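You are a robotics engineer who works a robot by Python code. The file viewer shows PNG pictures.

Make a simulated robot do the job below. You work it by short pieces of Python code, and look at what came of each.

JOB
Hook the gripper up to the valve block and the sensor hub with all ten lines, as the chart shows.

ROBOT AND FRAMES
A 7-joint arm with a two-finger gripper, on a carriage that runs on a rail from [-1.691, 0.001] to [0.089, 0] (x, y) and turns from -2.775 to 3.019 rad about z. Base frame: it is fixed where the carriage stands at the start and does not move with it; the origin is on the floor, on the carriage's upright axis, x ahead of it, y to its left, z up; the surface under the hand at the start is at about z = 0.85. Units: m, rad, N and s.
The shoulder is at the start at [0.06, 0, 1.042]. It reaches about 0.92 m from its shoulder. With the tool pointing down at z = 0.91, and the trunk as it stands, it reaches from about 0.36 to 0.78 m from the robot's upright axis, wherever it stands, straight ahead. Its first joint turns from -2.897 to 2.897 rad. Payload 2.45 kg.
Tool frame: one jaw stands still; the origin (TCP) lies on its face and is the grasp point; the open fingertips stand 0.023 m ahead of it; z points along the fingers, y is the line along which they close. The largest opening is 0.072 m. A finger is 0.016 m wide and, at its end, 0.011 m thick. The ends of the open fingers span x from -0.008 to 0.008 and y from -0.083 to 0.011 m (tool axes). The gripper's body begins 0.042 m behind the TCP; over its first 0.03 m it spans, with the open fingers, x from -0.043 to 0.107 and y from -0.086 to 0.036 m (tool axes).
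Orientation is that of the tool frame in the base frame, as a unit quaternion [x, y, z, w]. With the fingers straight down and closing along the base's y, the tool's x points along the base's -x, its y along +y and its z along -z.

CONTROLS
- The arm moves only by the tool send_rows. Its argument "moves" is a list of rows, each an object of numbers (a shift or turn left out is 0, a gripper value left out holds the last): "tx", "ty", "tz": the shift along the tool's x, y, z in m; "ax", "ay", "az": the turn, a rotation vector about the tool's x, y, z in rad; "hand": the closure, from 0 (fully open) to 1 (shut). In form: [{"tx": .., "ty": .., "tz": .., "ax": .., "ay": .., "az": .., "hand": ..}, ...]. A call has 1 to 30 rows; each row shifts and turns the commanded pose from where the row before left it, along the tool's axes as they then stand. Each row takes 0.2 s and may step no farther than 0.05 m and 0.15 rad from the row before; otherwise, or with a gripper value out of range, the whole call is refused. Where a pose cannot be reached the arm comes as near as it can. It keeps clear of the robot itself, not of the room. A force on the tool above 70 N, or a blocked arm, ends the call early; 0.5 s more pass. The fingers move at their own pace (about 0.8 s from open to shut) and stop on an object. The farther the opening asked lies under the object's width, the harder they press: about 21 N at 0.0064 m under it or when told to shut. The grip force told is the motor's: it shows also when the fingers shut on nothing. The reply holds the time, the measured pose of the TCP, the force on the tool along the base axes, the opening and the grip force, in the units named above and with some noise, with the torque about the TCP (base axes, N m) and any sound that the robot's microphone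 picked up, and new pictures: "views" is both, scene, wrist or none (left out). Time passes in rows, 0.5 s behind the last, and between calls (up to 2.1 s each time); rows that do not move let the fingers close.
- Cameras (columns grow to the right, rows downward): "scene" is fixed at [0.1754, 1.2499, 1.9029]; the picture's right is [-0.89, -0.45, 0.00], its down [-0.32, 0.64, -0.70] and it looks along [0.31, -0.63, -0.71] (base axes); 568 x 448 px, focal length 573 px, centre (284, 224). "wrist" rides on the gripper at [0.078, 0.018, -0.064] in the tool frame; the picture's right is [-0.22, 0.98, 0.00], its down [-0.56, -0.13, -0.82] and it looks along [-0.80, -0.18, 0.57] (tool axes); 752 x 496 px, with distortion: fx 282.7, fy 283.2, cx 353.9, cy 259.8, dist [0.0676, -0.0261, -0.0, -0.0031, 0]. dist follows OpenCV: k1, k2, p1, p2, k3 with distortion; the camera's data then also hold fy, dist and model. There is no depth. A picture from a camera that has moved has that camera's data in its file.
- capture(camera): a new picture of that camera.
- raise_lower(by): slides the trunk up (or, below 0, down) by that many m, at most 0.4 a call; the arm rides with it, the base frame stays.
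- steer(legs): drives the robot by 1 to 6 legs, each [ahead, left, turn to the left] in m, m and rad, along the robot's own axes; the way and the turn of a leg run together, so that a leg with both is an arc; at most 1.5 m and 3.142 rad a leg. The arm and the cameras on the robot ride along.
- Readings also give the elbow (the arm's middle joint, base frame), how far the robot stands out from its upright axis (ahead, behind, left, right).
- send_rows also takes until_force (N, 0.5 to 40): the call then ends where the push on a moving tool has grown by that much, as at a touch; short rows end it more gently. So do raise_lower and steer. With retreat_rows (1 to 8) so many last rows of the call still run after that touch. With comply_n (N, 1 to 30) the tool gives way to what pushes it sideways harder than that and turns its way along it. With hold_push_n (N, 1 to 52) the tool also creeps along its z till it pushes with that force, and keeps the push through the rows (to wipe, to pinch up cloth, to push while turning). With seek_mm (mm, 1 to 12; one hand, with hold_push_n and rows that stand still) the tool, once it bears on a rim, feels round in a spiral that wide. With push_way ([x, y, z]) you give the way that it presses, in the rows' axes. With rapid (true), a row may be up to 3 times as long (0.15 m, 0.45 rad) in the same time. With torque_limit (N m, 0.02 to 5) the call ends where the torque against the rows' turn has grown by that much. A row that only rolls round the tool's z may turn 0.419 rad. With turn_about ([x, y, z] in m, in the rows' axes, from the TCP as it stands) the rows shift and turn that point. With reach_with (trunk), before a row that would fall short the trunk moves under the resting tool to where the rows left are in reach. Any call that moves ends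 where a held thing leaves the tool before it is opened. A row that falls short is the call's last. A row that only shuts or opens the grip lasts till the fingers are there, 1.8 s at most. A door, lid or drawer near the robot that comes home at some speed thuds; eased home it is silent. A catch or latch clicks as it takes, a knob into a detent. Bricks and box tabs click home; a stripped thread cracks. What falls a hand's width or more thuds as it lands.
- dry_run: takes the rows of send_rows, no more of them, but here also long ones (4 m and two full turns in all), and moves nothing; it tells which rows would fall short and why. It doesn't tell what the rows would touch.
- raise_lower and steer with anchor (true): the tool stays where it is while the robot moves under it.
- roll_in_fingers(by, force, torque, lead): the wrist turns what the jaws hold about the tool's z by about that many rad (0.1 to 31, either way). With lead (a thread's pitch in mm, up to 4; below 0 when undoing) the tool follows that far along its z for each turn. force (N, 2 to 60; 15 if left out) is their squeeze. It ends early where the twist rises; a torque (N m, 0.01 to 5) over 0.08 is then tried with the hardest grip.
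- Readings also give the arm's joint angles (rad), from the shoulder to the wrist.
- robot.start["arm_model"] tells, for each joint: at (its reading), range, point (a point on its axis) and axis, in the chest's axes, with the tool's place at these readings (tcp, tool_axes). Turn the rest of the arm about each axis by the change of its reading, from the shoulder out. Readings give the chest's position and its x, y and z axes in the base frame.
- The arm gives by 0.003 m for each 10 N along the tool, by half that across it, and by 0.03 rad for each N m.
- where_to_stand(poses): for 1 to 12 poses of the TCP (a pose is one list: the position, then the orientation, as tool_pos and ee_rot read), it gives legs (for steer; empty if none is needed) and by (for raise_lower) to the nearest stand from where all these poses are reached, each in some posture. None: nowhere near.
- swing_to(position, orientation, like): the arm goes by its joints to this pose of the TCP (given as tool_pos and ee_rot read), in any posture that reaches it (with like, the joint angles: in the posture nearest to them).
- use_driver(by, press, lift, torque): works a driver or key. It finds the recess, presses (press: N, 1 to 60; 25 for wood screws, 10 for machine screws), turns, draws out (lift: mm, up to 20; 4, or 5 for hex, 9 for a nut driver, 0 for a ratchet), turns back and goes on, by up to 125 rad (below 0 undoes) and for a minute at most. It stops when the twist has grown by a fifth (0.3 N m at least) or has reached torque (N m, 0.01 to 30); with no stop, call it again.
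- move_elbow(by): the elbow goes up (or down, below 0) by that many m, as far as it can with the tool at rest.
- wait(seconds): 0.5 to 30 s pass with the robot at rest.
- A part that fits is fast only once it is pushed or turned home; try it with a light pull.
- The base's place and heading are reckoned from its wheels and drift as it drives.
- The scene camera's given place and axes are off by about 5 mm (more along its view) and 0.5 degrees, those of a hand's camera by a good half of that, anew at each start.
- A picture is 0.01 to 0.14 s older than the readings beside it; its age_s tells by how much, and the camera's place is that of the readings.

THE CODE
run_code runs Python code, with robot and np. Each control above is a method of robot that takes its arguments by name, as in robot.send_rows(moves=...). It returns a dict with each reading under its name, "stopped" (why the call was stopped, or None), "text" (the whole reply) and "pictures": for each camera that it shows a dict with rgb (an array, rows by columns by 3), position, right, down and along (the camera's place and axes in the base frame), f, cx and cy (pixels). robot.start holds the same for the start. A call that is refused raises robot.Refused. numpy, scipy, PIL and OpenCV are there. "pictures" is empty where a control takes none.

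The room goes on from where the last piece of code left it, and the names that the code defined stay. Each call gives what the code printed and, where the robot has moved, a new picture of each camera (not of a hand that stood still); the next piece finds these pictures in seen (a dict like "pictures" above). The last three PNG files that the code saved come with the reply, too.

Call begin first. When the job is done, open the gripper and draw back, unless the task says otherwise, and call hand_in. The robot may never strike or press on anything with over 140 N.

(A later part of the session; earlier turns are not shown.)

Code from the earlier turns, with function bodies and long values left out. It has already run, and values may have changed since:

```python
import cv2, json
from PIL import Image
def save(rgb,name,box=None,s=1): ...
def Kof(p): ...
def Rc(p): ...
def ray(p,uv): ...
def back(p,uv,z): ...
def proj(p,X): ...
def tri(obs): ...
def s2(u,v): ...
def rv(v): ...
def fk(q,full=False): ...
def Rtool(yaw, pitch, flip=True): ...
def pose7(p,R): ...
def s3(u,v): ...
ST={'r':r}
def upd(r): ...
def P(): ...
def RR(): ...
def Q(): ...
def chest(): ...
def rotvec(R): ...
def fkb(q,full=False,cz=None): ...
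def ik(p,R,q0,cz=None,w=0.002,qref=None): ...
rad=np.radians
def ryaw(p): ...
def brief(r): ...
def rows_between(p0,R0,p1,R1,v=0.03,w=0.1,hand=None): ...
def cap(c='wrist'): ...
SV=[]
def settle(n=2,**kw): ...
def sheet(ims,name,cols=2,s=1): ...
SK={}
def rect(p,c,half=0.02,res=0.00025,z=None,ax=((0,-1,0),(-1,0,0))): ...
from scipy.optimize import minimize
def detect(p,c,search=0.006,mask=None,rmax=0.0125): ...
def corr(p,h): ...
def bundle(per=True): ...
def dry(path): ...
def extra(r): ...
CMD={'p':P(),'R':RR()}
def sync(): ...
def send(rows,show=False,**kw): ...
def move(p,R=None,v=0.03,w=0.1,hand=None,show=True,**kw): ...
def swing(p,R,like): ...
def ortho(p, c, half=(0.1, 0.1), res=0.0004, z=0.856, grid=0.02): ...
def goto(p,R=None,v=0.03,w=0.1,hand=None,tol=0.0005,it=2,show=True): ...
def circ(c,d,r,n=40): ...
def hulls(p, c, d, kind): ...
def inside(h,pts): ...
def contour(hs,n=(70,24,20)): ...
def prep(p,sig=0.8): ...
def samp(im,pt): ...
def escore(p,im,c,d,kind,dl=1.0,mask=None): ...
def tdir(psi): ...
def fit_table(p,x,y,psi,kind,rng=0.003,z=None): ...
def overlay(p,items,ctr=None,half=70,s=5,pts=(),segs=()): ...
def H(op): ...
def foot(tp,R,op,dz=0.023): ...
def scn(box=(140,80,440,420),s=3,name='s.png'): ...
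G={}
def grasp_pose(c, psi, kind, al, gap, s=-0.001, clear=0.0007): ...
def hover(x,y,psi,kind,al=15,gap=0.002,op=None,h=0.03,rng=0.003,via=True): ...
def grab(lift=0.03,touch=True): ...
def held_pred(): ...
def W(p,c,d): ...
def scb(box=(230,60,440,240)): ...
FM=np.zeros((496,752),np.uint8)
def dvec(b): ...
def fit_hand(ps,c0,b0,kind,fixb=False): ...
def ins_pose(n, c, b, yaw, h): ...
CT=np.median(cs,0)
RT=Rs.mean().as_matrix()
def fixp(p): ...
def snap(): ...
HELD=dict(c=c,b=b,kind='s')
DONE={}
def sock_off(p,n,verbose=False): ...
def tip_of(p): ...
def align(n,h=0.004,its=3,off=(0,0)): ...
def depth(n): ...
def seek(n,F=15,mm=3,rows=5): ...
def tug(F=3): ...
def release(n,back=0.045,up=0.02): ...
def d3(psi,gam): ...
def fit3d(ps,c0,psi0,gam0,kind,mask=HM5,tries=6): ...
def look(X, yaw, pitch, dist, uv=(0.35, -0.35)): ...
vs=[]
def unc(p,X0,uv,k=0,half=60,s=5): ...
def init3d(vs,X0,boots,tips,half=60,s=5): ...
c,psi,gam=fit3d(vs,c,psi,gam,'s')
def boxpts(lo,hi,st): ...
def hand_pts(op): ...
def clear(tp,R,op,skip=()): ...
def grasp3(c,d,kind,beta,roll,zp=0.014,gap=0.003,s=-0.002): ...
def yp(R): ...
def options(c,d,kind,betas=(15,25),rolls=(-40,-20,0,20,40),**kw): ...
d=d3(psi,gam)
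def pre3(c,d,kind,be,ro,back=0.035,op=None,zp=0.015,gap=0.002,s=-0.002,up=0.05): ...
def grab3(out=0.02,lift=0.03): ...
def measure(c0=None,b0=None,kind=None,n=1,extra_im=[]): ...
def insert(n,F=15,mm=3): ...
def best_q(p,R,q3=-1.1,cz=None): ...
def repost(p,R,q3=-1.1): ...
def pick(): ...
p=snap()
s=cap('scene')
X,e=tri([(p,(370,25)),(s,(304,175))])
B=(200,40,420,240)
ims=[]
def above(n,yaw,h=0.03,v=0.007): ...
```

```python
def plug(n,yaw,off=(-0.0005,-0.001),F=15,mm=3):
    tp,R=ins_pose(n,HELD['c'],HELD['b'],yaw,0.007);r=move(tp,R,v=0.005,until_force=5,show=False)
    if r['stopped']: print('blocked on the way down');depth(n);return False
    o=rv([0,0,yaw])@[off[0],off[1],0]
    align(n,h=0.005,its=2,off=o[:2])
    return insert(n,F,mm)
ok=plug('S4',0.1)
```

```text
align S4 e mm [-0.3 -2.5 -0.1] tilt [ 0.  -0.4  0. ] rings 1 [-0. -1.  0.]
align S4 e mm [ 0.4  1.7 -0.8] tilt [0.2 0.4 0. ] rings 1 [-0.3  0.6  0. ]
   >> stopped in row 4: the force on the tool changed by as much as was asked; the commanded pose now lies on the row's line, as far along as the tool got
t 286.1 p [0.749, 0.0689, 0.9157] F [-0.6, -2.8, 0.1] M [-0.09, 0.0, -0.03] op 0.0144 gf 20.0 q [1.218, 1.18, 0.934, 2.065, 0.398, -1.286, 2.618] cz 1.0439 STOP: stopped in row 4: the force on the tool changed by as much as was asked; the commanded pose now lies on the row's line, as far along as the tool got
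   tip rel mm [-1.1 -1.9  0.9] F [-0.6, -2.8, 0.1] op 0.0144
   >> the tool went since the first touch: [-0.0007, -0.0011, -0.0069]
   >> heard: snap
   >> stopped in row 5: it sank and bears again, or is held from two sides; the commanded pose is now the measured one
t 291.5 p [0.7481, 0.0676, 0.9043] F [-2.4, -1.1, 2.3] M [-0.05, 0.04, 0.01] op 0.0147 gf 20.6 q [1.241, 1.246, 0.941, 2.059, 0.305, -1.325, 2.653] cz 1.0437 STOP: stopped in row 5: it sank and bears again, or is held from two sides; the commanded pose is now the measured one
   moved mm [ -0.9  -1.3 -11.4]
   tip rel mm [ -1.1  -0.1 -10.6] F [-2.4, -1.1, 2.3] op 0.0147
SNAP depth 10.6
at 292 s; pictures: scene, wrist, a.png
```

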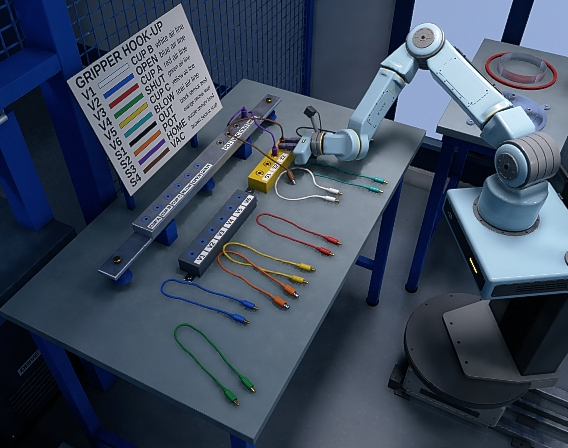

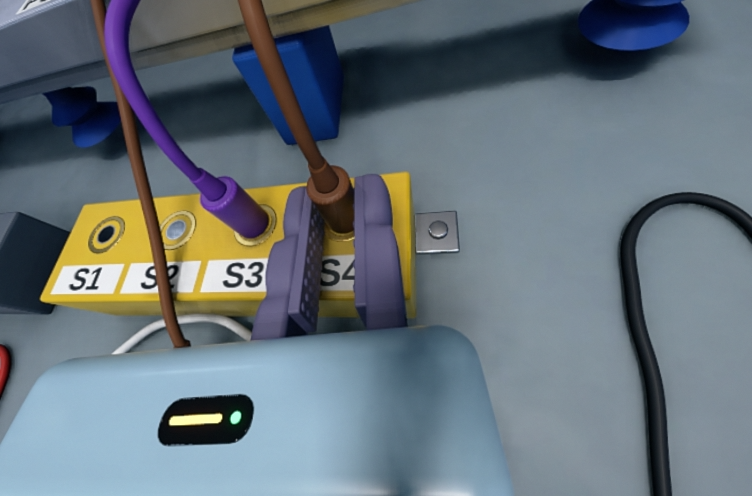

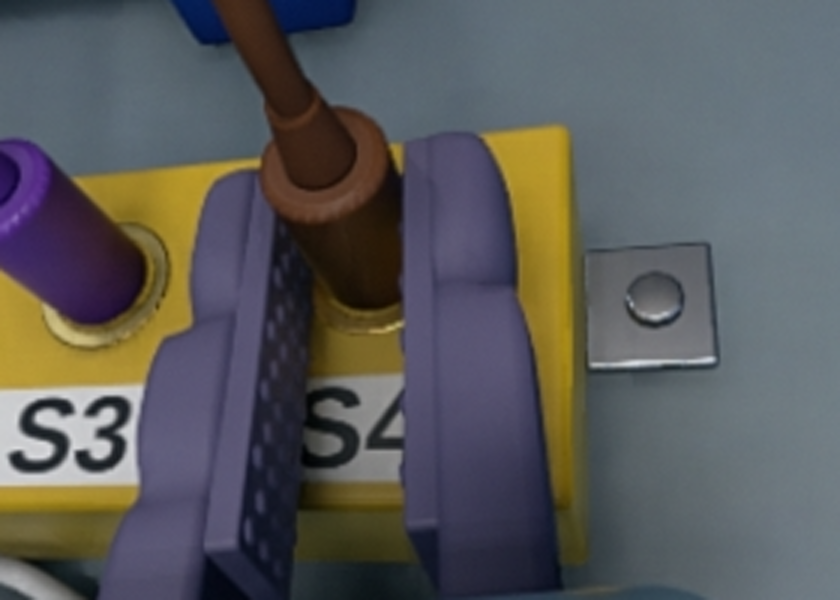

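```python
def views(X0,yaw=0.3,zmin=0.995):
    global vs
    vs=[]
    for yw,pit,dist,uv in [(yaw,40,0.2,(0.65,-0.15)),(yaw+0.2,62,0.2,(-0.75,-0.35)),(yaw,48,0.19,(-0.25,-0.45))]:
        tp,R=look(X0,yw,pit,dist,uv)
        up=max(0,zmin-tp[2]);tp=tp+up*(np.array(tp+R@CT)-X0)/((tp+R@CT)[2]-X0[2])
        move(tp,R,show=False,hand=H(0.05));vs.append(snap())
    G['X0']=np.array(X0)
    sheet([overlay(p,[],ctr=proj(p,X0),half=60,s=3) for p in vs],'a.png',cols=3);print(Q())
tug();release('S4',up=0.03);DONE['S4']='brown'
move(CMD['p']+[-0.03,0,0.05],show=False)
repost([0.64,0.16,1.05],Rtool(0.3,rad(45)))
views([0.695,0.16,0.868])
```

```text
>> stopped in row 5: the force on the tool changed by as much as was asked; the commanded pose now lies on the row's line, as far along as the tool got
t 293.1 p [0.7483, 0.0676, 0.9044] F [0.8, -0.4, -0.4] M [-0.06, 0.05, -0.03] op 0.0147 gf 20.3 q [1.267, 1.281, 0.984, 2.059, 0.312, -1.316, 2.588] cz 1.0437 STOP: stopped in row 5: the force on the tool changed by as much as was asked; the commanded pose now lies on the row's line, as far along as the tool got
   tug: rose mm 0.1 F [0.8, -0.4, -0.4] held
t 297.1 p [0.704, 0.0585, 0.9462] F [0.4, -1.2, 0.2] M [0.0, 0.0, 0.02] op 0.0216 gf 0.0 q [1.349, 1.187, 1.045, 2.229, 0.393, -1.382, 2.602] cz 1.0437  
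   err mm [-1.1 -0.9  1.9] rot [0. 0. 0.]
q [-0.49  0.56 -1.1   2.18  1.77  0.65  1.19] res 0.0 path clearance (-75.0, 'fix', 'table') elbow [0.28 0.22 1.38]
NOT SWUNG
[ 1.403  0.752  1.141  2.213  1.183 -0.559  1.747]
at 304 s; pictures: scene, wrist, a.png
```

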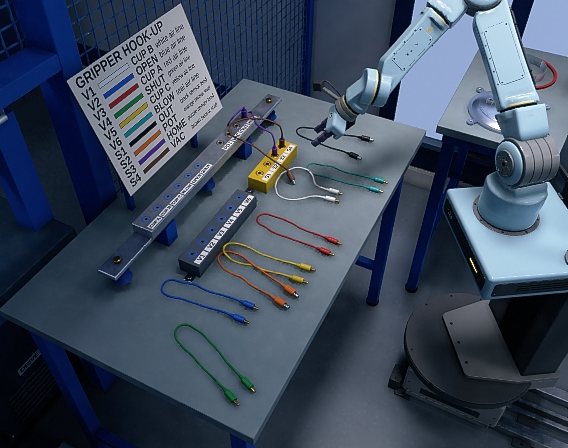

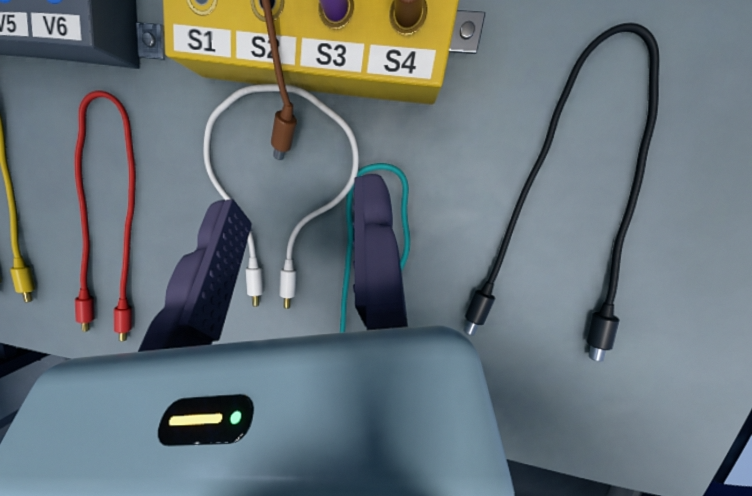

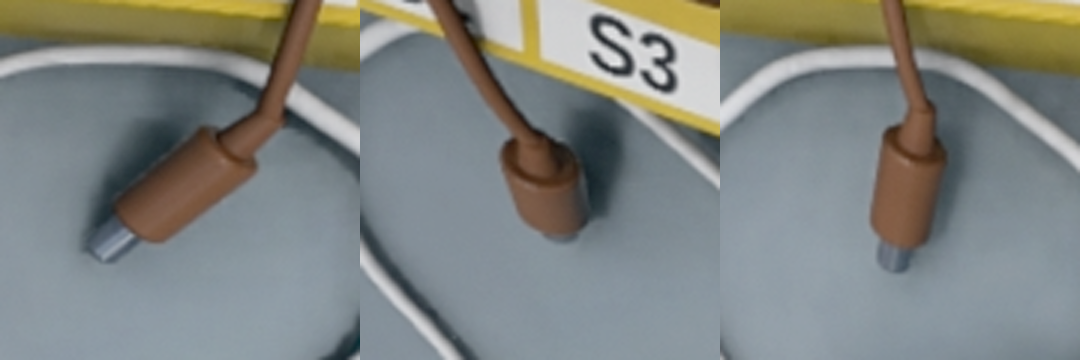

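```python
def fitfree(boots,tips,kind,**kw):
    global c,d,psi,gam
    c,psi,gam=init3d(vs,G['X0'],boots,tips,60,3)
    c,psi,gam=fit3d(vs,c,psi,gam,kind,tries=3);d=d3(psi,gam)
    sheet([overlay(p,[(c,d,kind)],half=45,s=4) for p in vs],'b.png',cols=3)
    options(c,d,kind,**kw)
fitfree([(272,116),(532,143),(921,106)],[(101,247),(562,228),(893,262)],'s',betas=(22,),rolls=(-20,0,20))
```

```text
init [0.7097 0.1512 0.8811] [0.6773 0.1686 0.8515] len 0.0473 [array([0.2, 0.6]), array([-0.3, -0.7]), array([-0.,  0.])] [array([-0.2,  1. ]), array([-0.2, -0.2]), array([ 0.2, -0.8])]
  fit3d [0.694  0.1597 0.8667] [-27.9  37.3] 6.27
  fit3d [0.694  0.1597 0.8668] [-27.9  37.3] 6.27
  fit3d [0.694  0.1597 0.8667] [-27.8  37.2] 6.27
22 -20 yaw/pitch/roll [ 26.  67. -16.] wrist 0.495 ik 0.0 [ 1.1  1.   1.   1.9  1.8 -0.7  1.9] [(1.0, 'fix', 'table'), (10.0, 'mov', 'table'), (15.3, 'mov', 'hub')]
22 0 yaw/pitch/roll [-28.  75.   0.] wrist 0.528 ik 0.0 [ 0.9  1.   0.9  1.8  2.1 -1.1  2. ] [(6.6, 'fix', 'table'), (6.6, 'mov', 'table'), (12.0, 'mov', 'hub')]
22 20 yaw/pitch/roll [-82.  67.  16.] wrist 0.576 ik 0.0 [ 0.7  1.   0.8  1.6  2.4 -1.5  2.2] [(0.7, 'mov', 'table'), (7.2, 'mov', 'hub'), (8.5, 'slab', 'hub')]
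at 304 s; pictures: b.png
```

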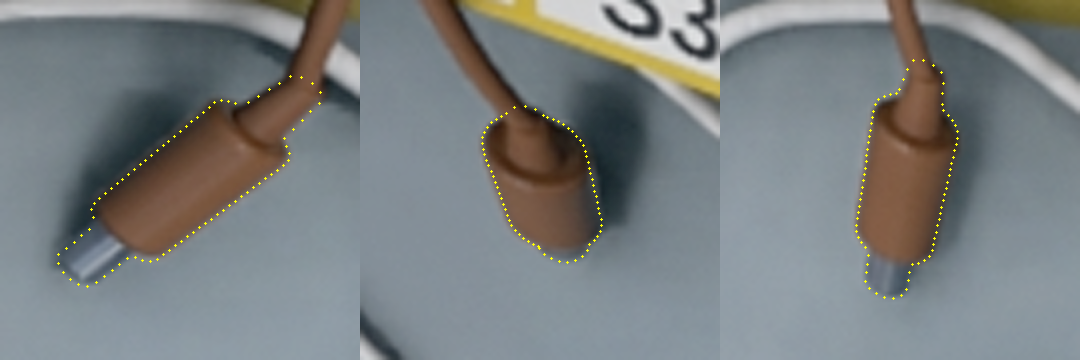

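```python
p=pre3(c,d,'s',20,-7,zp=0.015,s=-0.003,gap=0.0025)
im0=overlay(p,[(c,d,'s')],half=50,s=4)
grab3(out=0.005,lift=0.04);save(im0,'b.png')
```

```text
[-7. 72. -6.] [(6.0, 'fix', 'table'), (9.2, 'mov', 'table'), (12.0, 'mov', 'hub'), (25.3, 'fix', 'hub')]
t 310.0 p [0.6774, 0.1518, 0.9135] F [-0.2, -0.2, -0.3] M [0.0, 0.02, -0.01] op 0.0231 gf 0.1 q [0.888, 0.86, 0.826, 1.864, 2.051, -0.841, 1.953] cz 1.0434  
   err mm [ 0.9  0.5 -1.6] rot [-0.     0.006 -0.001]
reach err (tool axes) mm [-0.2 -0.5 -0.1]
t 312.9 p [0.6873, 0.1508, 0.8819] F [-0.3, 0.2, 0.8] M [0.01, -0.03, 0.01] op 0.0148 gf 21.0 q [0.864, 0.932, 0.787, 1.831, 1.97, -0.82, 1.988] cz 1.0435  
t 315.1 p [0.6862, 0.1506, 0.9274] F [-0.3, -0.1, -0.9] M [-0.03, -0.05, -0.01] op 0.0148 gf 20.9 q [0.892, 0.852, 0.834, 1.829, 2.107, -0.86, 1.899] cz 1.0435  
   err mm [0.4 0.4 0.8] rot [ 0.     0.007 -0.003]
in hand [-2.4 -6.9 13.4] 19.1 score 3.89 prior [-2.8 -6.6 16. ] 20.0 tip [-26.   -6.9  21.6]
at 315 s; pictures: scene, wrist, a.png, b.png
```

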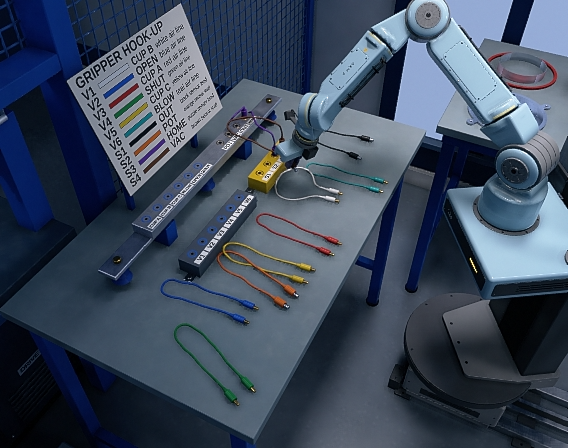

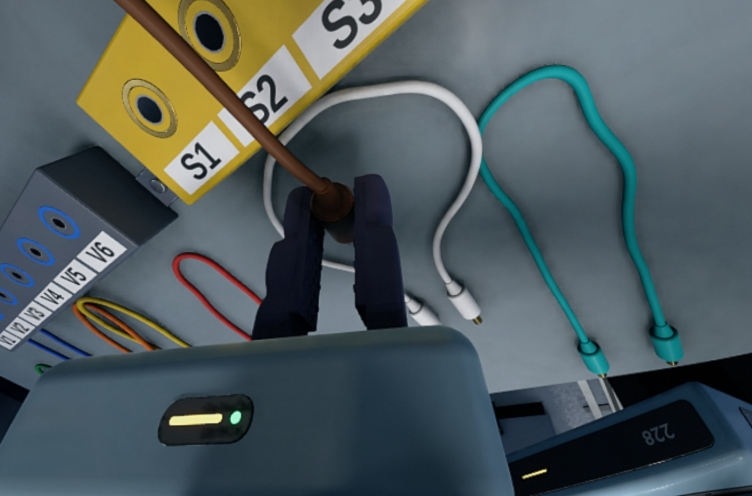

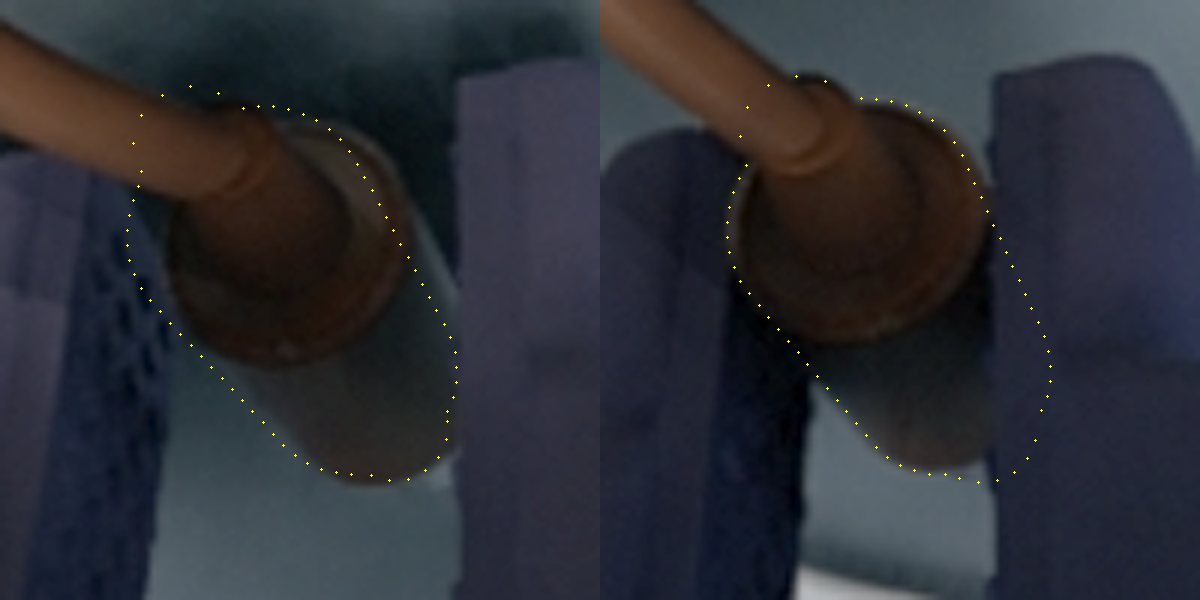

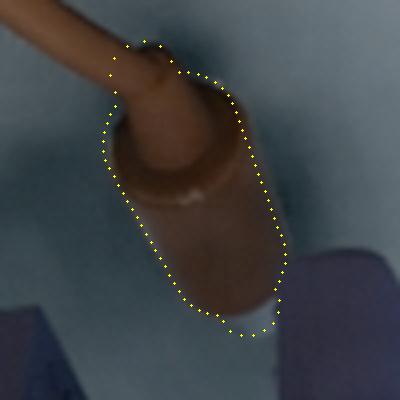

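```python
B=(190,70,370,230);ims=[]
b=HELD['b']
for pp,yw,pit in [([0.70,0.22,0.99],0.2,rad(45)),([0.74,0.35,1.0],0.35,b),([0.83,0.33,1.01],0.3,b),([0.86,0.24,1.01],0.25,b)]:
    move(pp,Rtool(yw,pit),v=0.012,w=0.08,until_force=5,show=False);ims.append(scb(B))
brief(ST['r']);sheet(ims,'b.png',cols=4,s=2.2)
```

```text
t 333.8 p [0.8606, 0.2411, 1.0098] F [-0.1, 0.4, 0.5] M [0.01, 0.01, -0.02] op 0.0144 gf 20.3 q [0.813, 1.077, 0.92, 1.532, 0.672, -0.775, 2.227] cz 1.0451
at 334 s; pictures: scene, wrist, b.png
```

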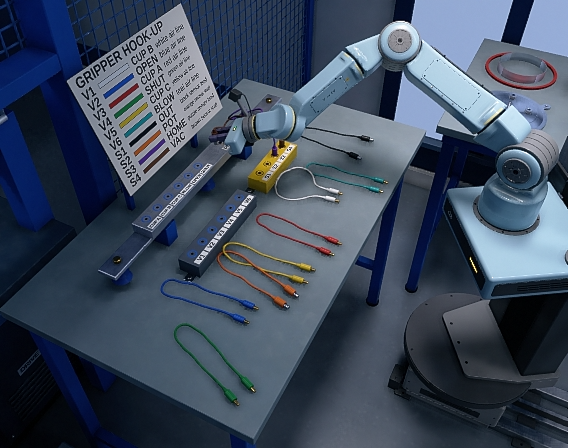

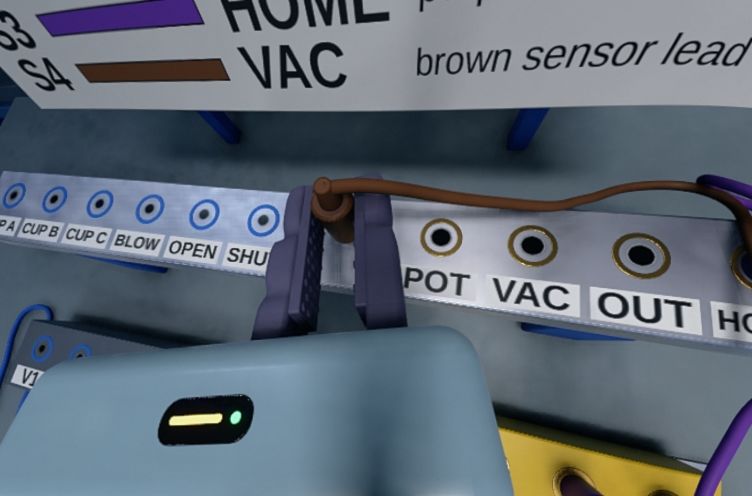

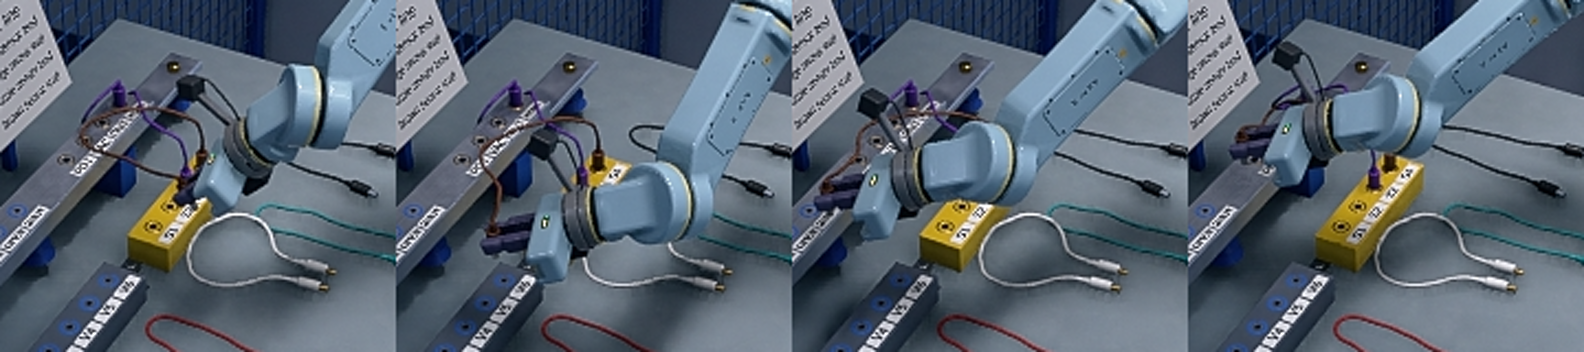

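```python
measure();a_=Image.open('a.png').resize((300,300));a_.save('c.png')
if above('VAC',0.2,h=0.02):
    ok=plug('VAC',0.2)
```

```text
in hand [-0.9 -6.3 12.1] 19.9 score 5.4 prior [-2.4 -6.9 13.4] 19.1 tip [-24.4  -6.3  20.6]
every row is in reach [(1.9, 'fix', 'bar'), (1.9, 'mov', 'bar'), (19.1, 'slab', 'bar'), (21.5, 'mov', 'ext')]
t 337.7 p [0.8738, 0.1581, 0.9979] F [0.2, 0.8, 0.1] M [0.02, -0.03, 0.03] op 0.0144 gf 21.0 q [0.942, 1.082, 0.913, 1.546, 0.597, -0.707, 2.227] cz 1.0451  
   err mm [-0.5  0.6 -1.1] rot [-0.002 -0.003 -0.005]
align VAC e mm [ 0.5 -3.  -0.9] tilt [ 0.3 -0.1  0. ] rings 1 [ 0.  -0.1  0. ]
align VAC e mm [ 0.1  0.3 -0.5] tilt [-0.   0.4  0. ] rings 1 [ 0.6 -0.4  0. ]
   >> stopped in row 6: the force on the tool changed by as much as was asked; the commanded pose now lies on the row's line, as far along as the tool got
t 341.0 p [0.8742, 0.1561, 0.9764] F [-0.2, -0.3, -2.4] M [0.02, 0.01, -0.01] op 0.0144 gf 20.4 q [0.956, 1.133, 0.927, 1.555, 0.545, -0.744, 2.257] cz 1.045 STOP: stopped in row 6: the force on the tool changed by as much as was asked; the commanded pose now lies on the row's line, as far along as the tool got
   tip rel mm [-1.2 -1.4 -1.7] F [-0.2, -0.3, -2.4] op 0.0144
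   >> the tool went since the first touch: [-0.0032, -0.0012, -0.004]
   >> stopped in row 5: it sank and bears again, or is held from two sides; the commanded pose is now the measured one
t 357.6 p [0.8704, 0.1534, 0.9707] F [0.0, 0.0, -1.5] M [-0.06, 0.06, 0.01] op 0.0149 gf 21.2 q [0.988, 1.185, 0.981, 1.583, 0.468, -0.833, 2.323] cz 1.045 STOP: stopped in row 5: it sank and bears again, or is held from two sides; the commanded pose is now the measured one
   moved mm [-3.8 -2.7 -5.7]
   tip rel mm [-3.6 -0.8 -6.3] F [0.0, 0.0, -1.5] op 0.0149
no snap heard depth 6.3
at 358 s; pictures: scene, wrist, c.png, a.png
```

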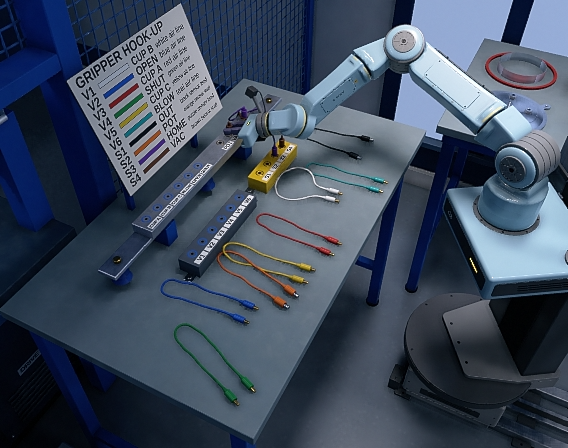

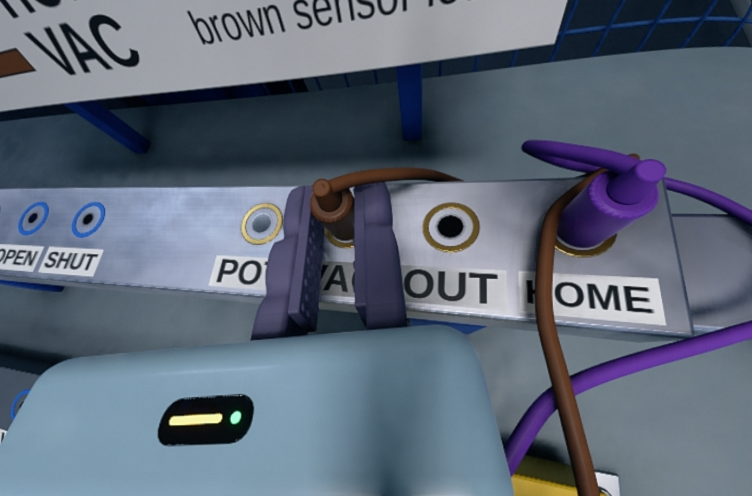

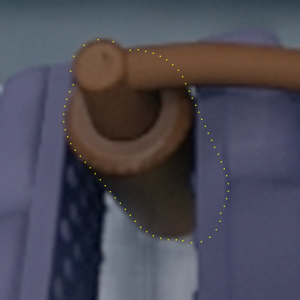

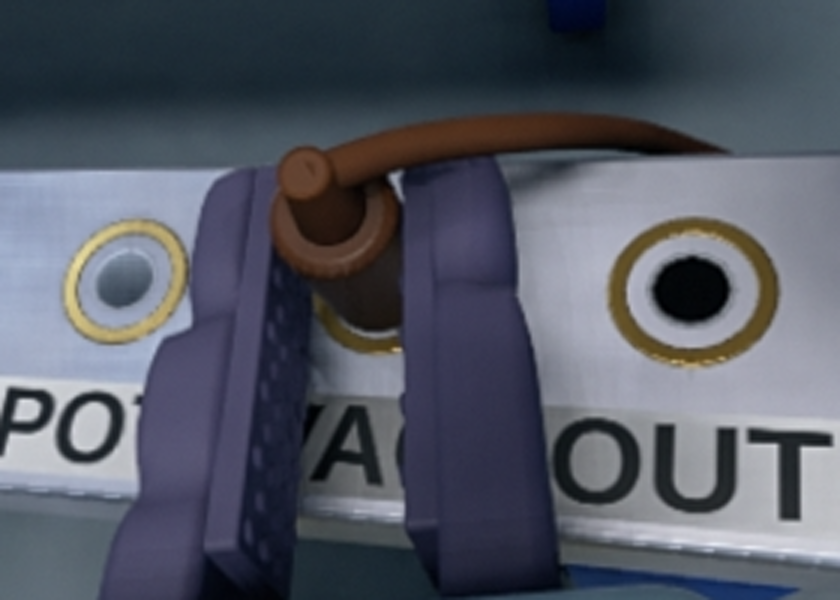

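```python
old=dict(HELD);measure();p=SV[-1]
dl,k=sock_off(p,'VAC',True);tip,dd=tip_of(p);print('tip rel',((tip-SK['VAC']-dl)*1000).round(1),'dir',dd,yp(p['tR']))
for b_ in [14,17,20,23,26]:
    print(b_,fit_hand([p],HELD['c'],rad(b_),'s',fixb=True))
print(clear(p['tp'],p['tR'],0.015)[:4])
```

```text
in hand [ 0.  -6.  11.2] 21.6 score 6.21 prior [-0.9 -6.3 12.1] 19.9 tip [-23.2  -6.   20.4]
POT None
VAC None
OUT (array([0. , 0.1, 0. ]), np.float64(0.01))
tip rel [-2.7 -1.6 -5.1] dir [ 0.0848  0.0411 -0.9956] [11. 16. -1.]
14 (array([-0.0009, -0.0063,  0.0104]), np.float64(0.24434609527920614), np.float64(5.253905149436938))
17 (array([-0.0008, -0.0061,  0.01  ]), np.float64(0.29670597283903605), np.float64(5.4861261047827705))
20 (array([-0.0014, -0.0065,  0.0126]), np.float64(0.3490658503988659), np.float64(5.926091473450055))
23 (array([-0.0006, -0.0064,  0.0128]), np.float64(0.4014257279586958), np.float64(6.506254027544766))
26 (array([ 0.0016, -0.0056,  0.0106]), np.float64(0.4537856055185257), np.float64(6.121757883391841))
[(7.7, 'fix', 'bar'), (8.3, 'mov', 'bar'), (23.6, 'slab', 'bar'), (27.8, 'fix', 'ext')]
at 358 s; pictures: a.png
```

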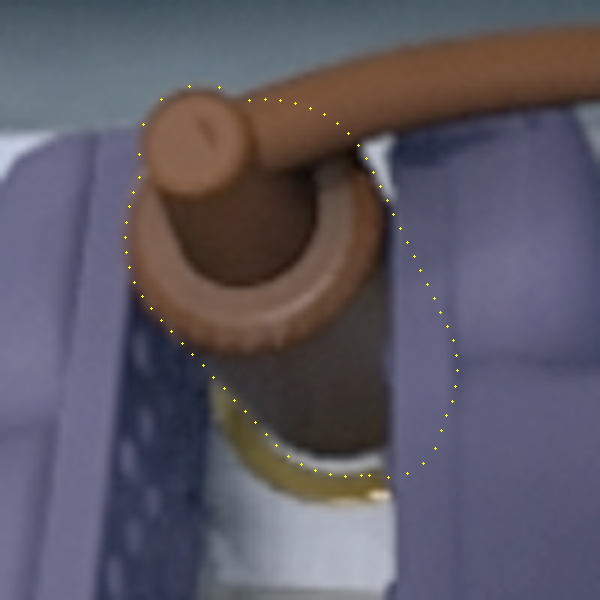

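```python
move(P()-dd*0.008,v=0.002,until_force=20)
move(CMD['p']+[-0.0,0.0,0.02],Rtool(0.2,rad(21)),v=0.006)
ps=[snap()]
move(CMD['p']+[-0.03,0.0,0.0],v=0.006,show=False);ps.append(snap())
def zoomin(p,s=9): 
    im=cv2.resize(p['rgb'][165:255,295:375],None,fx=s,fy=s,interpolation=cv2.INTER_CUBIC)
    return (255*(im/255.)**0.6).astype(np.uint8)
sheet([zoomin(p) for p in ps],'a.png')
```

```text
t 359.2 p [0.8693, 0.1544, 0.9785] F [0.8, 0.2, -0.3] M [0.03, 0.0, -0.02] op 0.0149 gf 21.1 q [0.991, 1.171, 0.984, 1.588, 0.478, -0.827, 2.321] cz 1.0452  
   err mm [-0.4  1.3 -0.2] rot [0.001 0.002 0.001]
t 360.5 p [0.8701, 0.154, 0.9991] F [0.0, 0.3, -0.4] M [0.03, 0.01, -0.01] op 0.0149 gf 20.5 q [0.956, 1.073, 0.916, 1.567, 0.618, -0.702, 2.218] cz 1.0451  
   err mm [0.4 0.9 0.4] rot [ 0.001 -0.001  0.004]
at 362 s; pictures: scene, wrist, a.png
```

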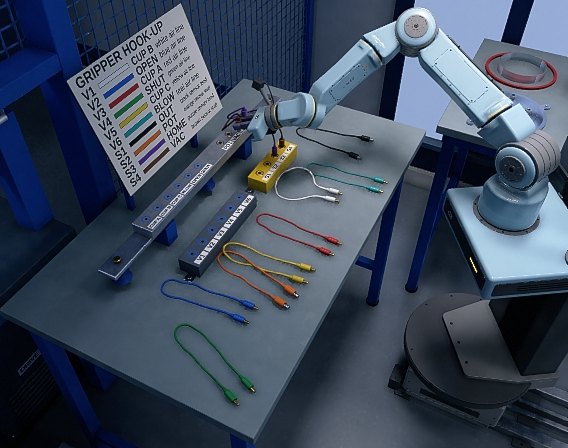

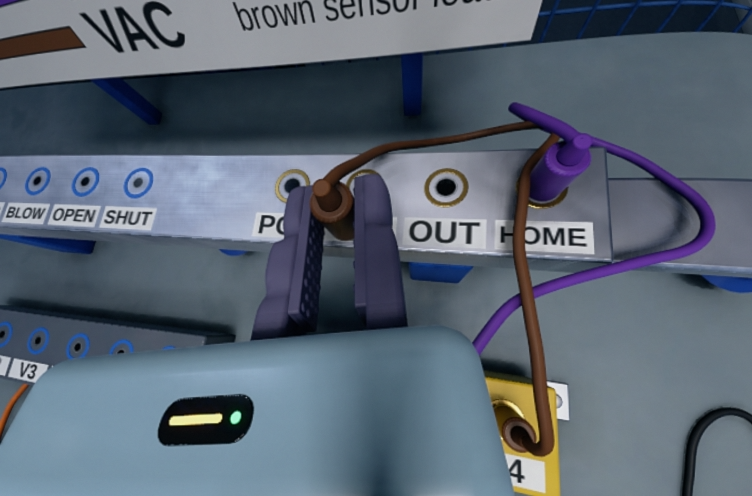

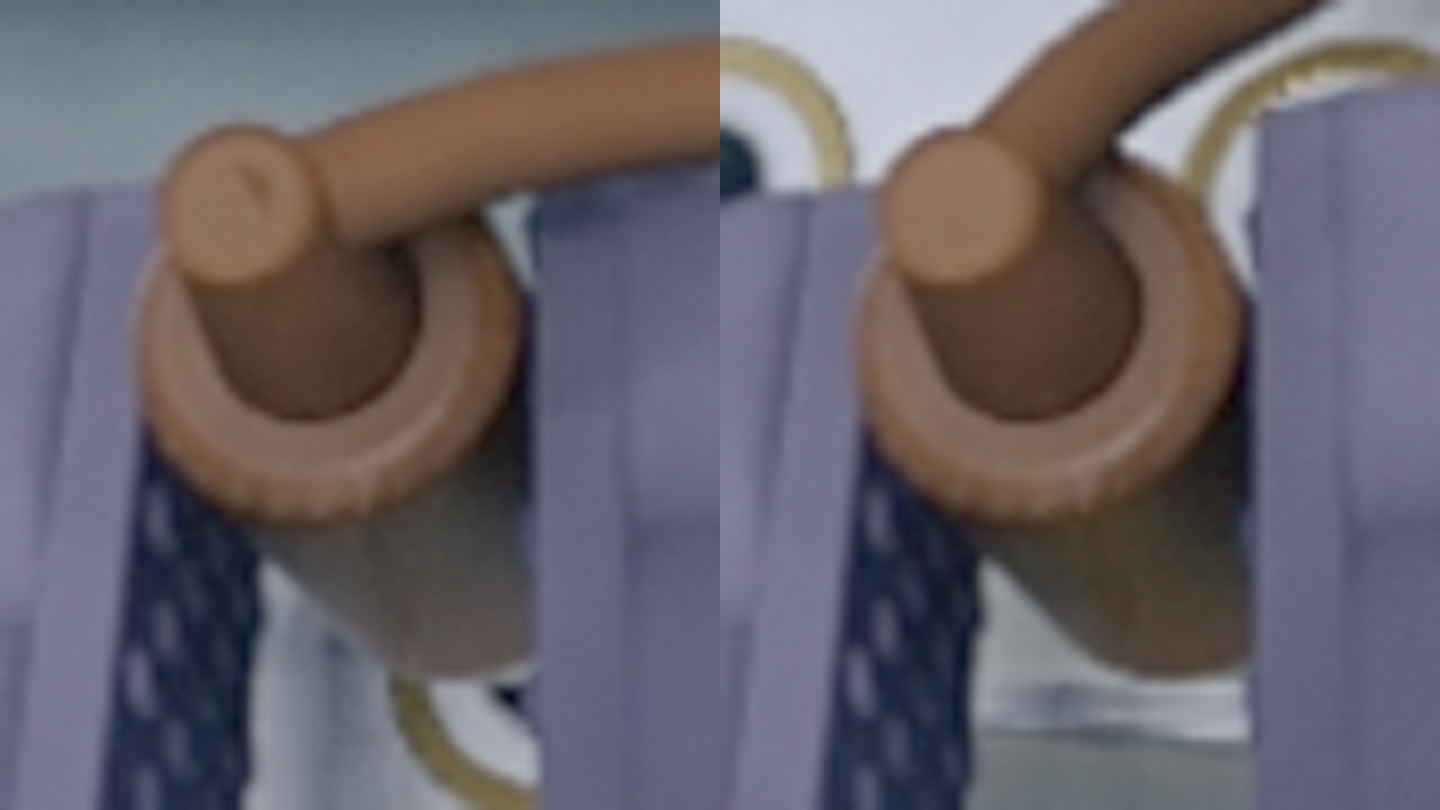

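```python
PC=dict(SV[-1]);PC['position']=CT.copy();PC['right'],PC['down'],PC['along']=RT.T   # the camera in tool axes
MD={'s':dict(R=0.0075,s0=-0.012,s1=0.012,rb0=0.0043,sb0=-0.013,rb1=0.003,sb1=-0.023,rp=0.004),'a':dict(R=0.007,s0=-0.012,s1=0.012,rb0=0.0043,sb0=-0.013,rb1=0.003,sb1=-0.023,rp=0.003)}
def ringpts(p,c,d,s,r,n=48):
    uv=proj(p,circ(c+s*d,d,r,n));t=np.roll(uv,-1,0)-np.roll(uv,1,0);t/=np.linalg.norm(t,axis=1,keepdims=True)
    return uv,np.c_[t[:,1],-t[:,0]]
def contour2(p,c,d,m):
    hull=lambda *a:cv2.convexHull(np.concatenate(a).astype(np.float32))[:,0,:]
    r0,n0=ringpts(p,c,d,m['s0'],m['R']);r1,n1=ringpts(p,c,d,m['s1'],m['R']);r2,_=ringpts(p,c,d,m['s1']+0.001,m['R']-0.001)
    b0,nb0=ringpts(p,c,d,m['sb0'],m['rb0'],32);b1,nb1=ringpts(p,c,d,m['sb1'],m['rb1'],24)
    p0,_=ringpts(p,c,d,0.013,m['rp'],24);p1,_=ringpts(p,c,d,0.0245,m['rp'],24)
    hb=hull(r0,r1,r2);hboot=hull(b0,b1);hp=hull(p0,p1)
    A,nA=contour([hb],(90,));k=~inside(hboot,A)&~inside(hp,A);A,nA=A[k],nA[k]
    Bo,nB=contour([hboot],(44,))
    ax=proj(p,c+0.01*d)-proj(p,c);ax/=np.linalg.norm(ax)
    k0=(r0-r0.mean(0))@ax>0;k1=(b1-b1.mean(0))@ax>0
    C,nC=contour([hp],(30,));k=~inside(hb,C)
    return np.r_[A,Bo,r0[k0],b1[k1],C[k]],np.r_[nA,nB,n0[k0],nb1[k1],nC[k]]
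def prep2(p,sig=0.6):
    g=(p['rgb'].astype(np.float32)/255)**0.7
    return cv2.GaussianBlur(cv2.cvtColor(g,cv2.COLOR_RGB2Lab),(0,0),sig)
FMf=FM.astype(np.float32)
def score2(ims,c,b,m,dl=0.8):
    pt,nr=contour2(PC,c,dvec(b),m);k=samp(FMf,pt)<0.3;pt,nr=pt[k],nr[k]
    return np.mean([(np.minimum(np.linalg.norm(samp(im,pt+dl*nr)-samp(im,pt-dl*nr),axis=1),20)**0.7).mean() for im in ims])
def nm(f,x0,step=1.0,fev=500):
    n=len(x0);return minimize(f,x0,method='Nelder-Mead',options=dict(xatol=0.02,fatol=1e-3,maxfev=fev,initial_simplex=x0+np.r_[np.zeros((1,n)),np.eye(n)*step]))
VR=np.array([0,-0.0066,0.015])-CT;VR/=np.linalg.norm(VR);VU=np.array([VR[2],0,-VR[0]]);VU/=np.linalg.norm(VU)
def fit_hand(ps,c0,b0,kind,m=None,tries=5):
    m=m or MD[kind];A=[prep2(p,1.3) for p in ps];Bm=[prep2(p) for p in ps];y0=-m['R']+0.0009
    def un(u):
        b=b0+u[3]*0.03
        return c0+u[0]*0.002*VR+u[1]*0.0007*VU+[0,u[2]*0.0004,0]+0.015*(dvec(b)-dvec(b0)),b
    def f(u,ims,dl):
        c,b=un(u);return -score2(ims,c,b,m,dl)+0.05*((c[1]-y0)/0.0005)**2
    rs=np.random.RandomState(1);res=[]
    for t in range(tries):
        u0=rs.randn(4)*(t>0)*1.2
        o=nm(lambda u:f(u,A,1.5),u0,1.0,120);o=nm(lambda u:f(u,Bm,0.8),o.x,0.4,200);res.append((o.fun,o.x))
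    res.sort(key=lambda a:a[0]);c,b=un(res[0][1]);return c,b,-res[0][0]
def ov2(p,c,b,m,s=6):
    im=zoomin(p,s);pt,_=contour2(PC,c,dvec(b),m)
    for u in (pt-[295,165]+.5)*s-.5: cv2.circle(im,(int(round(u[0])),int(round(u[1]))),1,(255,255,0),-1)
    return im
idx=[i for i,q in enumerate(SV) if i>15 and np.linalg.norm(q['tp']-[0.749,0.114,0.947])<0.004];print(idx)
pp=SV[idx[0]-3:idx[0]+1]
c1,b1,s1=fit_hand(pp,np.array([-.0019,-.0066,.0164]),rad(15),'s');print('purple',c1,np.degrees(b1),s1)
c2,b2,s2_=fit_hand(ps,np.array([-.0006,-.0064,.0128]),rad(22),'s');print('brown',c2,np.degrees(b2),s2_)
sheet([ov2(pp[-1],c1,b1,MD['s'],8),ov2(ps[1],c2,b2,MD['s'],8)],'a.png')
```

```text
[35]
purple [-0.0004 -0.0063  0.015 ] 14.933393786615923 6.152978056348045
brown [-0.0002 -0.0063  0.0122] 22.835798958386675 5.647830828863557
at 362 s; pictures: a.png
```

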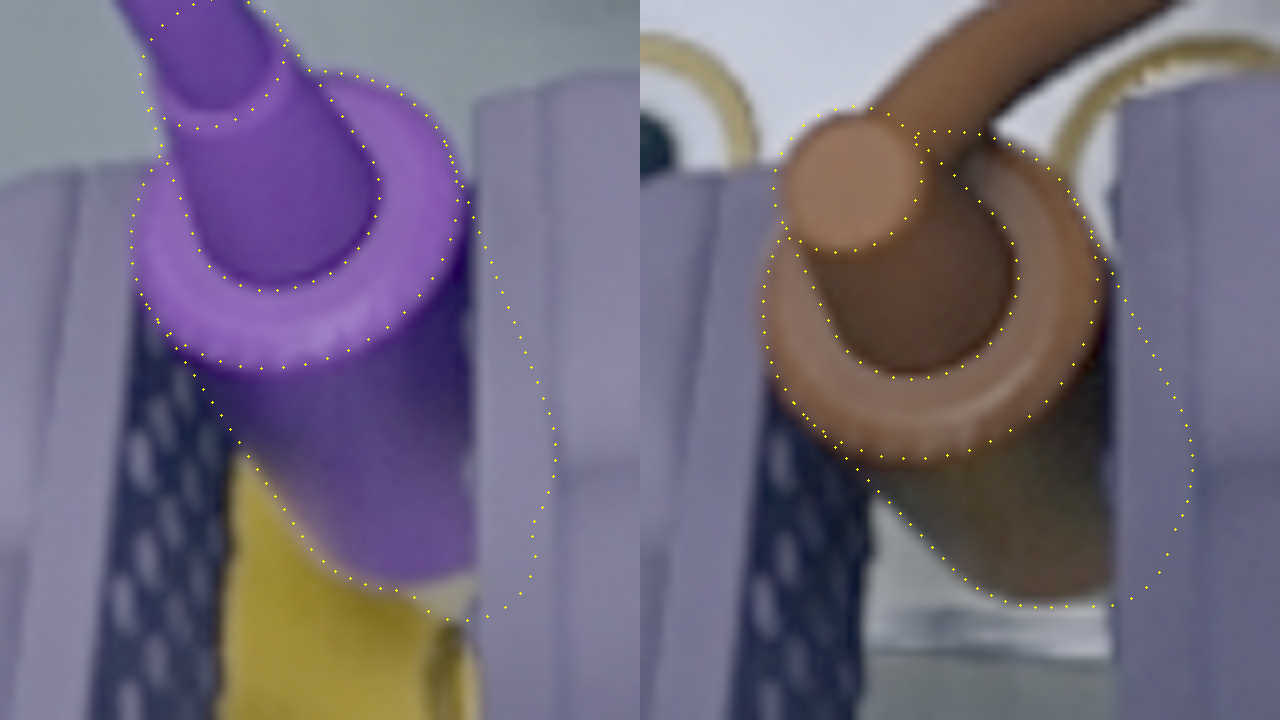

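```python
A1=[prep2(p) for p in pp];A2=[prep2(p) for p in ps]
keys=['s0','s1','rb0','rb1','sb1']
def f(u):
    m=dict(MD['s'])
    for k,v in zip(keys,u[8:]): m[k]+=v*0.0003
    e=0
    for ims,c,b,v in ((A1,c1,b1,u[:4]),(A2,c2,b2,u[4:8])):
        e-=score2(ims,c+v[0]*0.001*VR+v[1]*0.0003*VU+[0,v[2]*0.0002,0],b+v[3]*0.01,m)
    return e
o=nm(f,np.zeros(13),1.0,3000);o=nm(f,o.x,0.5,2000);print(o.x.round(1),o.fun)
for k,v in zip(keys,o.x[8:]): MD['s'][k]+=v*0.0003;MD['a'][k]+=v*0.0003
print(MD['s'])
c1,b1,s1=fit_hand(pp,c1,b1,'s');print('purple',c1,np.degrees(b1),s1)
c2,b2,s2_=fit_hand(ps,c2,b2,'s');print('brown',c2,np.degrees(b2),s2_)
def measure(c0=None,b0=None,kind=None,ps=None,extra_im=[],name='c.png'):
    c0=HELD['c'] if c0 is None else c0;b0=HELD['b'] if b0 is None else b0;kind=kind or HELD['kind']
    ps=(ps or [])+[snap()]
    c,b,sc=fit_hand(ps,c0,b0,kind);print('in hand',(c*1000).round(1),np.degrees(b).round(1),'score',round(sc,2),'prior',(c0*1000).round(1),np.degrees(b0).round(1),'tip',((c+.025*dvec(b))*1000).round(1))
    HELD.update(c=c,b=b,kind=kind)
    sheet([ov2(ps[-1],c,b,MD[kind],5)],name,cols=1)
HELD.update(c=c2,b=b2)
def push(n,F=18):
    r=move(CMD['p']+[0,0,-0.016],v=0.0015,until_force=F,show=False);return r['text'],depth(n)
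def insert(n,F=18,mm=2.5):
    r=move(CMD['p']+[0,0,-0.011],v=0.0015,until_force=4,show=False);t=r['text'];d0=depth(n)
    t2,d1=push(n,F if d0>0.001 else 9);t+=t2
    if 'snap' not in t and 0.002<d1 and d0<=0.001:
        t2,d1=push(n,F);t+=t2
    print('SNAP' if 'snap' in t else 'no snap heard','depth',round(d1*1000,1))
    save(SV[-1]['rgb'],'a.png',(240,140,460,320),2.5)
    return 'snap' in t
if above('VAC',0.2,h=0.02): ok=plug('VAC',0.2)
```

```text
[-1.7 -0.   0.5  0.4 -1.1  0.3  0.3  1.   0.2  1.  -0.  -0.6 -0.4] -12.032289505004883
{'R': 0.0075, 's0': np.float64(-0.011935153070607753), 's1': np.float64(0.012311392595296965), 'rb0': np.float64(0.0042869864381485405), 'sb0': -0.013, 'rb1': np.float64(0.0028143622376087802), 'sb1': np.float64(-0.023126444787058085), 'rp': 0.004}
purple [-0.0001 -0.0061  0.0146] 14.919229346142783 6.209318324303146
brown [ 0.0002 -0.0062  0.0118] 23.175816064123747 5.686219736193233
every row is in reach [(0.3, 'fix', 'bar'), (0.3, 'mov', 'bar'), (19.8, 'mov', 'ext'), (20.6, 'slab', 'bar')]
t 364.1 p [0.8748, 0.1587, 0.9981] F [-0.4, -0.1, -0.4] M [-0.01, 0.02, -0.01] op 0.0149 gf 20.7 q [0.922, 1.054, 0.876, 1.529, 0.681, -0.637, 2.164] cz 1.0451  
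   err mm [ 0.4  1.2 -0.3] rot [ 0.004 -0.     0.001]
align VAC e mm [ 0.6 -2.1 -1.2] tilt [-0.1 -0.  -0. ] rings 1 [-0.7 -0.1  0. ]
align VAC e mm [ 0.6 -1.3 -1. ] tilt [-0.1 -0.1 -0. ] rings 1 [-0.1  0.2  0. ]
   >> stopped in row 5: the force on the tool changed by as much as was asked; the commanded pose now lies on the row's line, as far along as the tool got
t 367.5 p [0.8752, 0.1567, 0.9798] F [-2.3, -1.1, -0.6] M [-0.04, 0.09, 0.04] op 0.0149 gf 20.6 q [0.932, 1.091, 0.885, 1.534, 0.642, -0.66, 2.182] cz 1.0451 STOP: stopped in row 5: the force on the tool changed by as much as was asked; the commanded pose now lies on the row's line, as far along as the tool got
   tip rel mm [-0.9 -2.4  1.4] F [-2.3, -1.1, -0.6] op 0.0149
   >> stopped in row 9: the force on the tool changed by as much as was asked; the commanded pose now lies on the row's line, as far along as the tool got
t 369.8 p [0.8739, 0.1555, 0.974] F [-3.4, 0.9, -0.7] M [0.04, 0.1, -0.01] op 0.0149 gf 21.0 q [0.935, 1.105, 0.888, 1.534, 0.628, -0.665, 2.189] cz 1.045 STOP: stopped in row 9: the force on the tool changed by as much as was asked; the commanded pose now lies on the row's line, as far along as the tool got
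   tip rel mm [ 0.6 -2.2 -4. ] F [-3.4, 0.9, -0.7] op 0.0149
   >> heard: snap
   >> stopped in row 10: the force on the tool changed by as much as was asked; the commanded pose now lies on the row's line, as far along as the tool got
t 372.4 p [0.8737, 0.155, 0.9689] F [-5.6, 0.0, 1.0] M [-0.02, 0.05, 0.02] op 0.0149 gf 21.0 q [0.937, 1.117, 0.894, 1.536, 0.613, -0.675, 2.196] cz 1.045 STOP: stopped in row 10: the force on the tool changed by as much as was asked; the commanded pose now lies on the row's line, as far along as the tool got
   tip rel mm [-0.7 -1.4 -8.2] F [-5.6, 0.0, 1.0] op 0.0149
SNAP depth 8.2
at 372 s; pictures: scene, wrist, a.png
```

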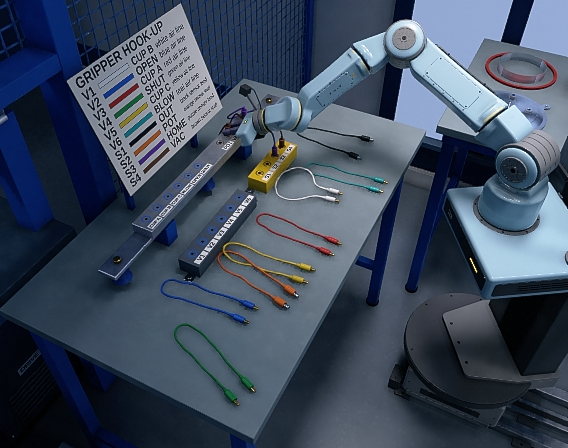

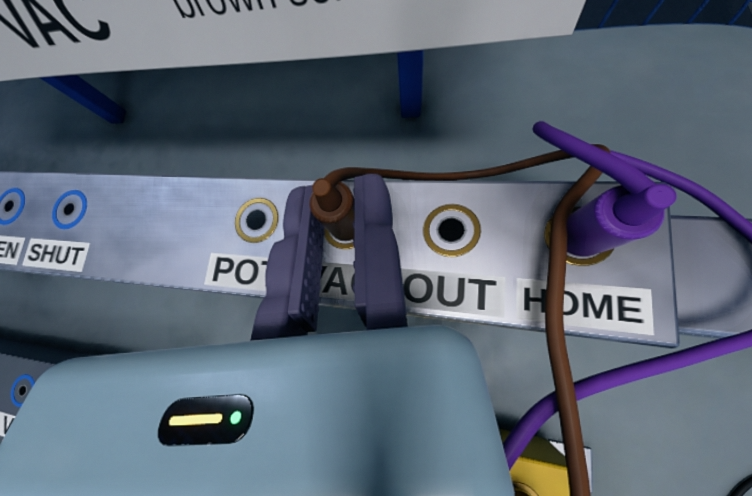

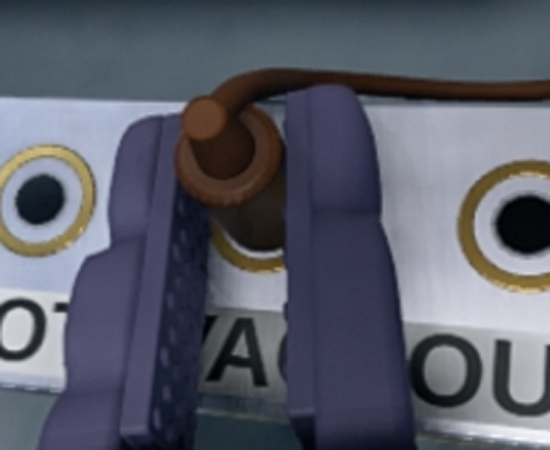

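```python
def finish(n,col,**kw):
    tug();release(n,**kw);DONE[n]=col
finish('VAC','brown')
move([0.78,0.14,1.05],Rtool(0.15,rad(22)),hand=H(0.05));p2=snap()
```

```text
>> stopped in row 5: the force on the tool changed by as much as was asked; the commanded pose now lies on the row's line, as far along as the tool got
t 374.0 p [0.8739, 0.155, 0.969] F [-4.5, 0.2, -0.6] M [0.03, 0.03, 0.04] op 0.0149 gf 20.8 q [0.937, 1.115, 0.892, 1.534, 0.618, -0.668, 2.192] cz 1.0452 STOP: stopped in row 5: the force on the tool changed by as much as was asked; the commanded pose now lies on the row's line, as far along as the tool got
   tug: rose mm 0.1 F [-4.5, 0.2, -0.6] held
t 378.3 p [0.8353, 0.1444, 1.0073] F [-0.5, -0.2, -0.5] M [-0.02, 0.0, 0.02] op 0.0218 gf 0.1 q [1.007, 0.997, 0.927, 1.702, 0.661, -0.733, 2.243] cz 1.0451  
   err mm [1.2 0.9 0.5] rot [-0.011  0.002 -0.005]
t 379.4 p [0.7825, 0.1409, 1.0487] F [0.2, 1.1, 0.3] M [-0.02, 0.01, -0.04] op 0.0497 gf 0.1 q [1.068, 0.855, 0.983, 1.902, 0.745, -0.876, 2.363] cz 1.0451  
   err mm [ 2.5  0.9 -1.3] rot [-0.004  0.007 -0.002]
at 379 s; pictures: scene, wrist
```

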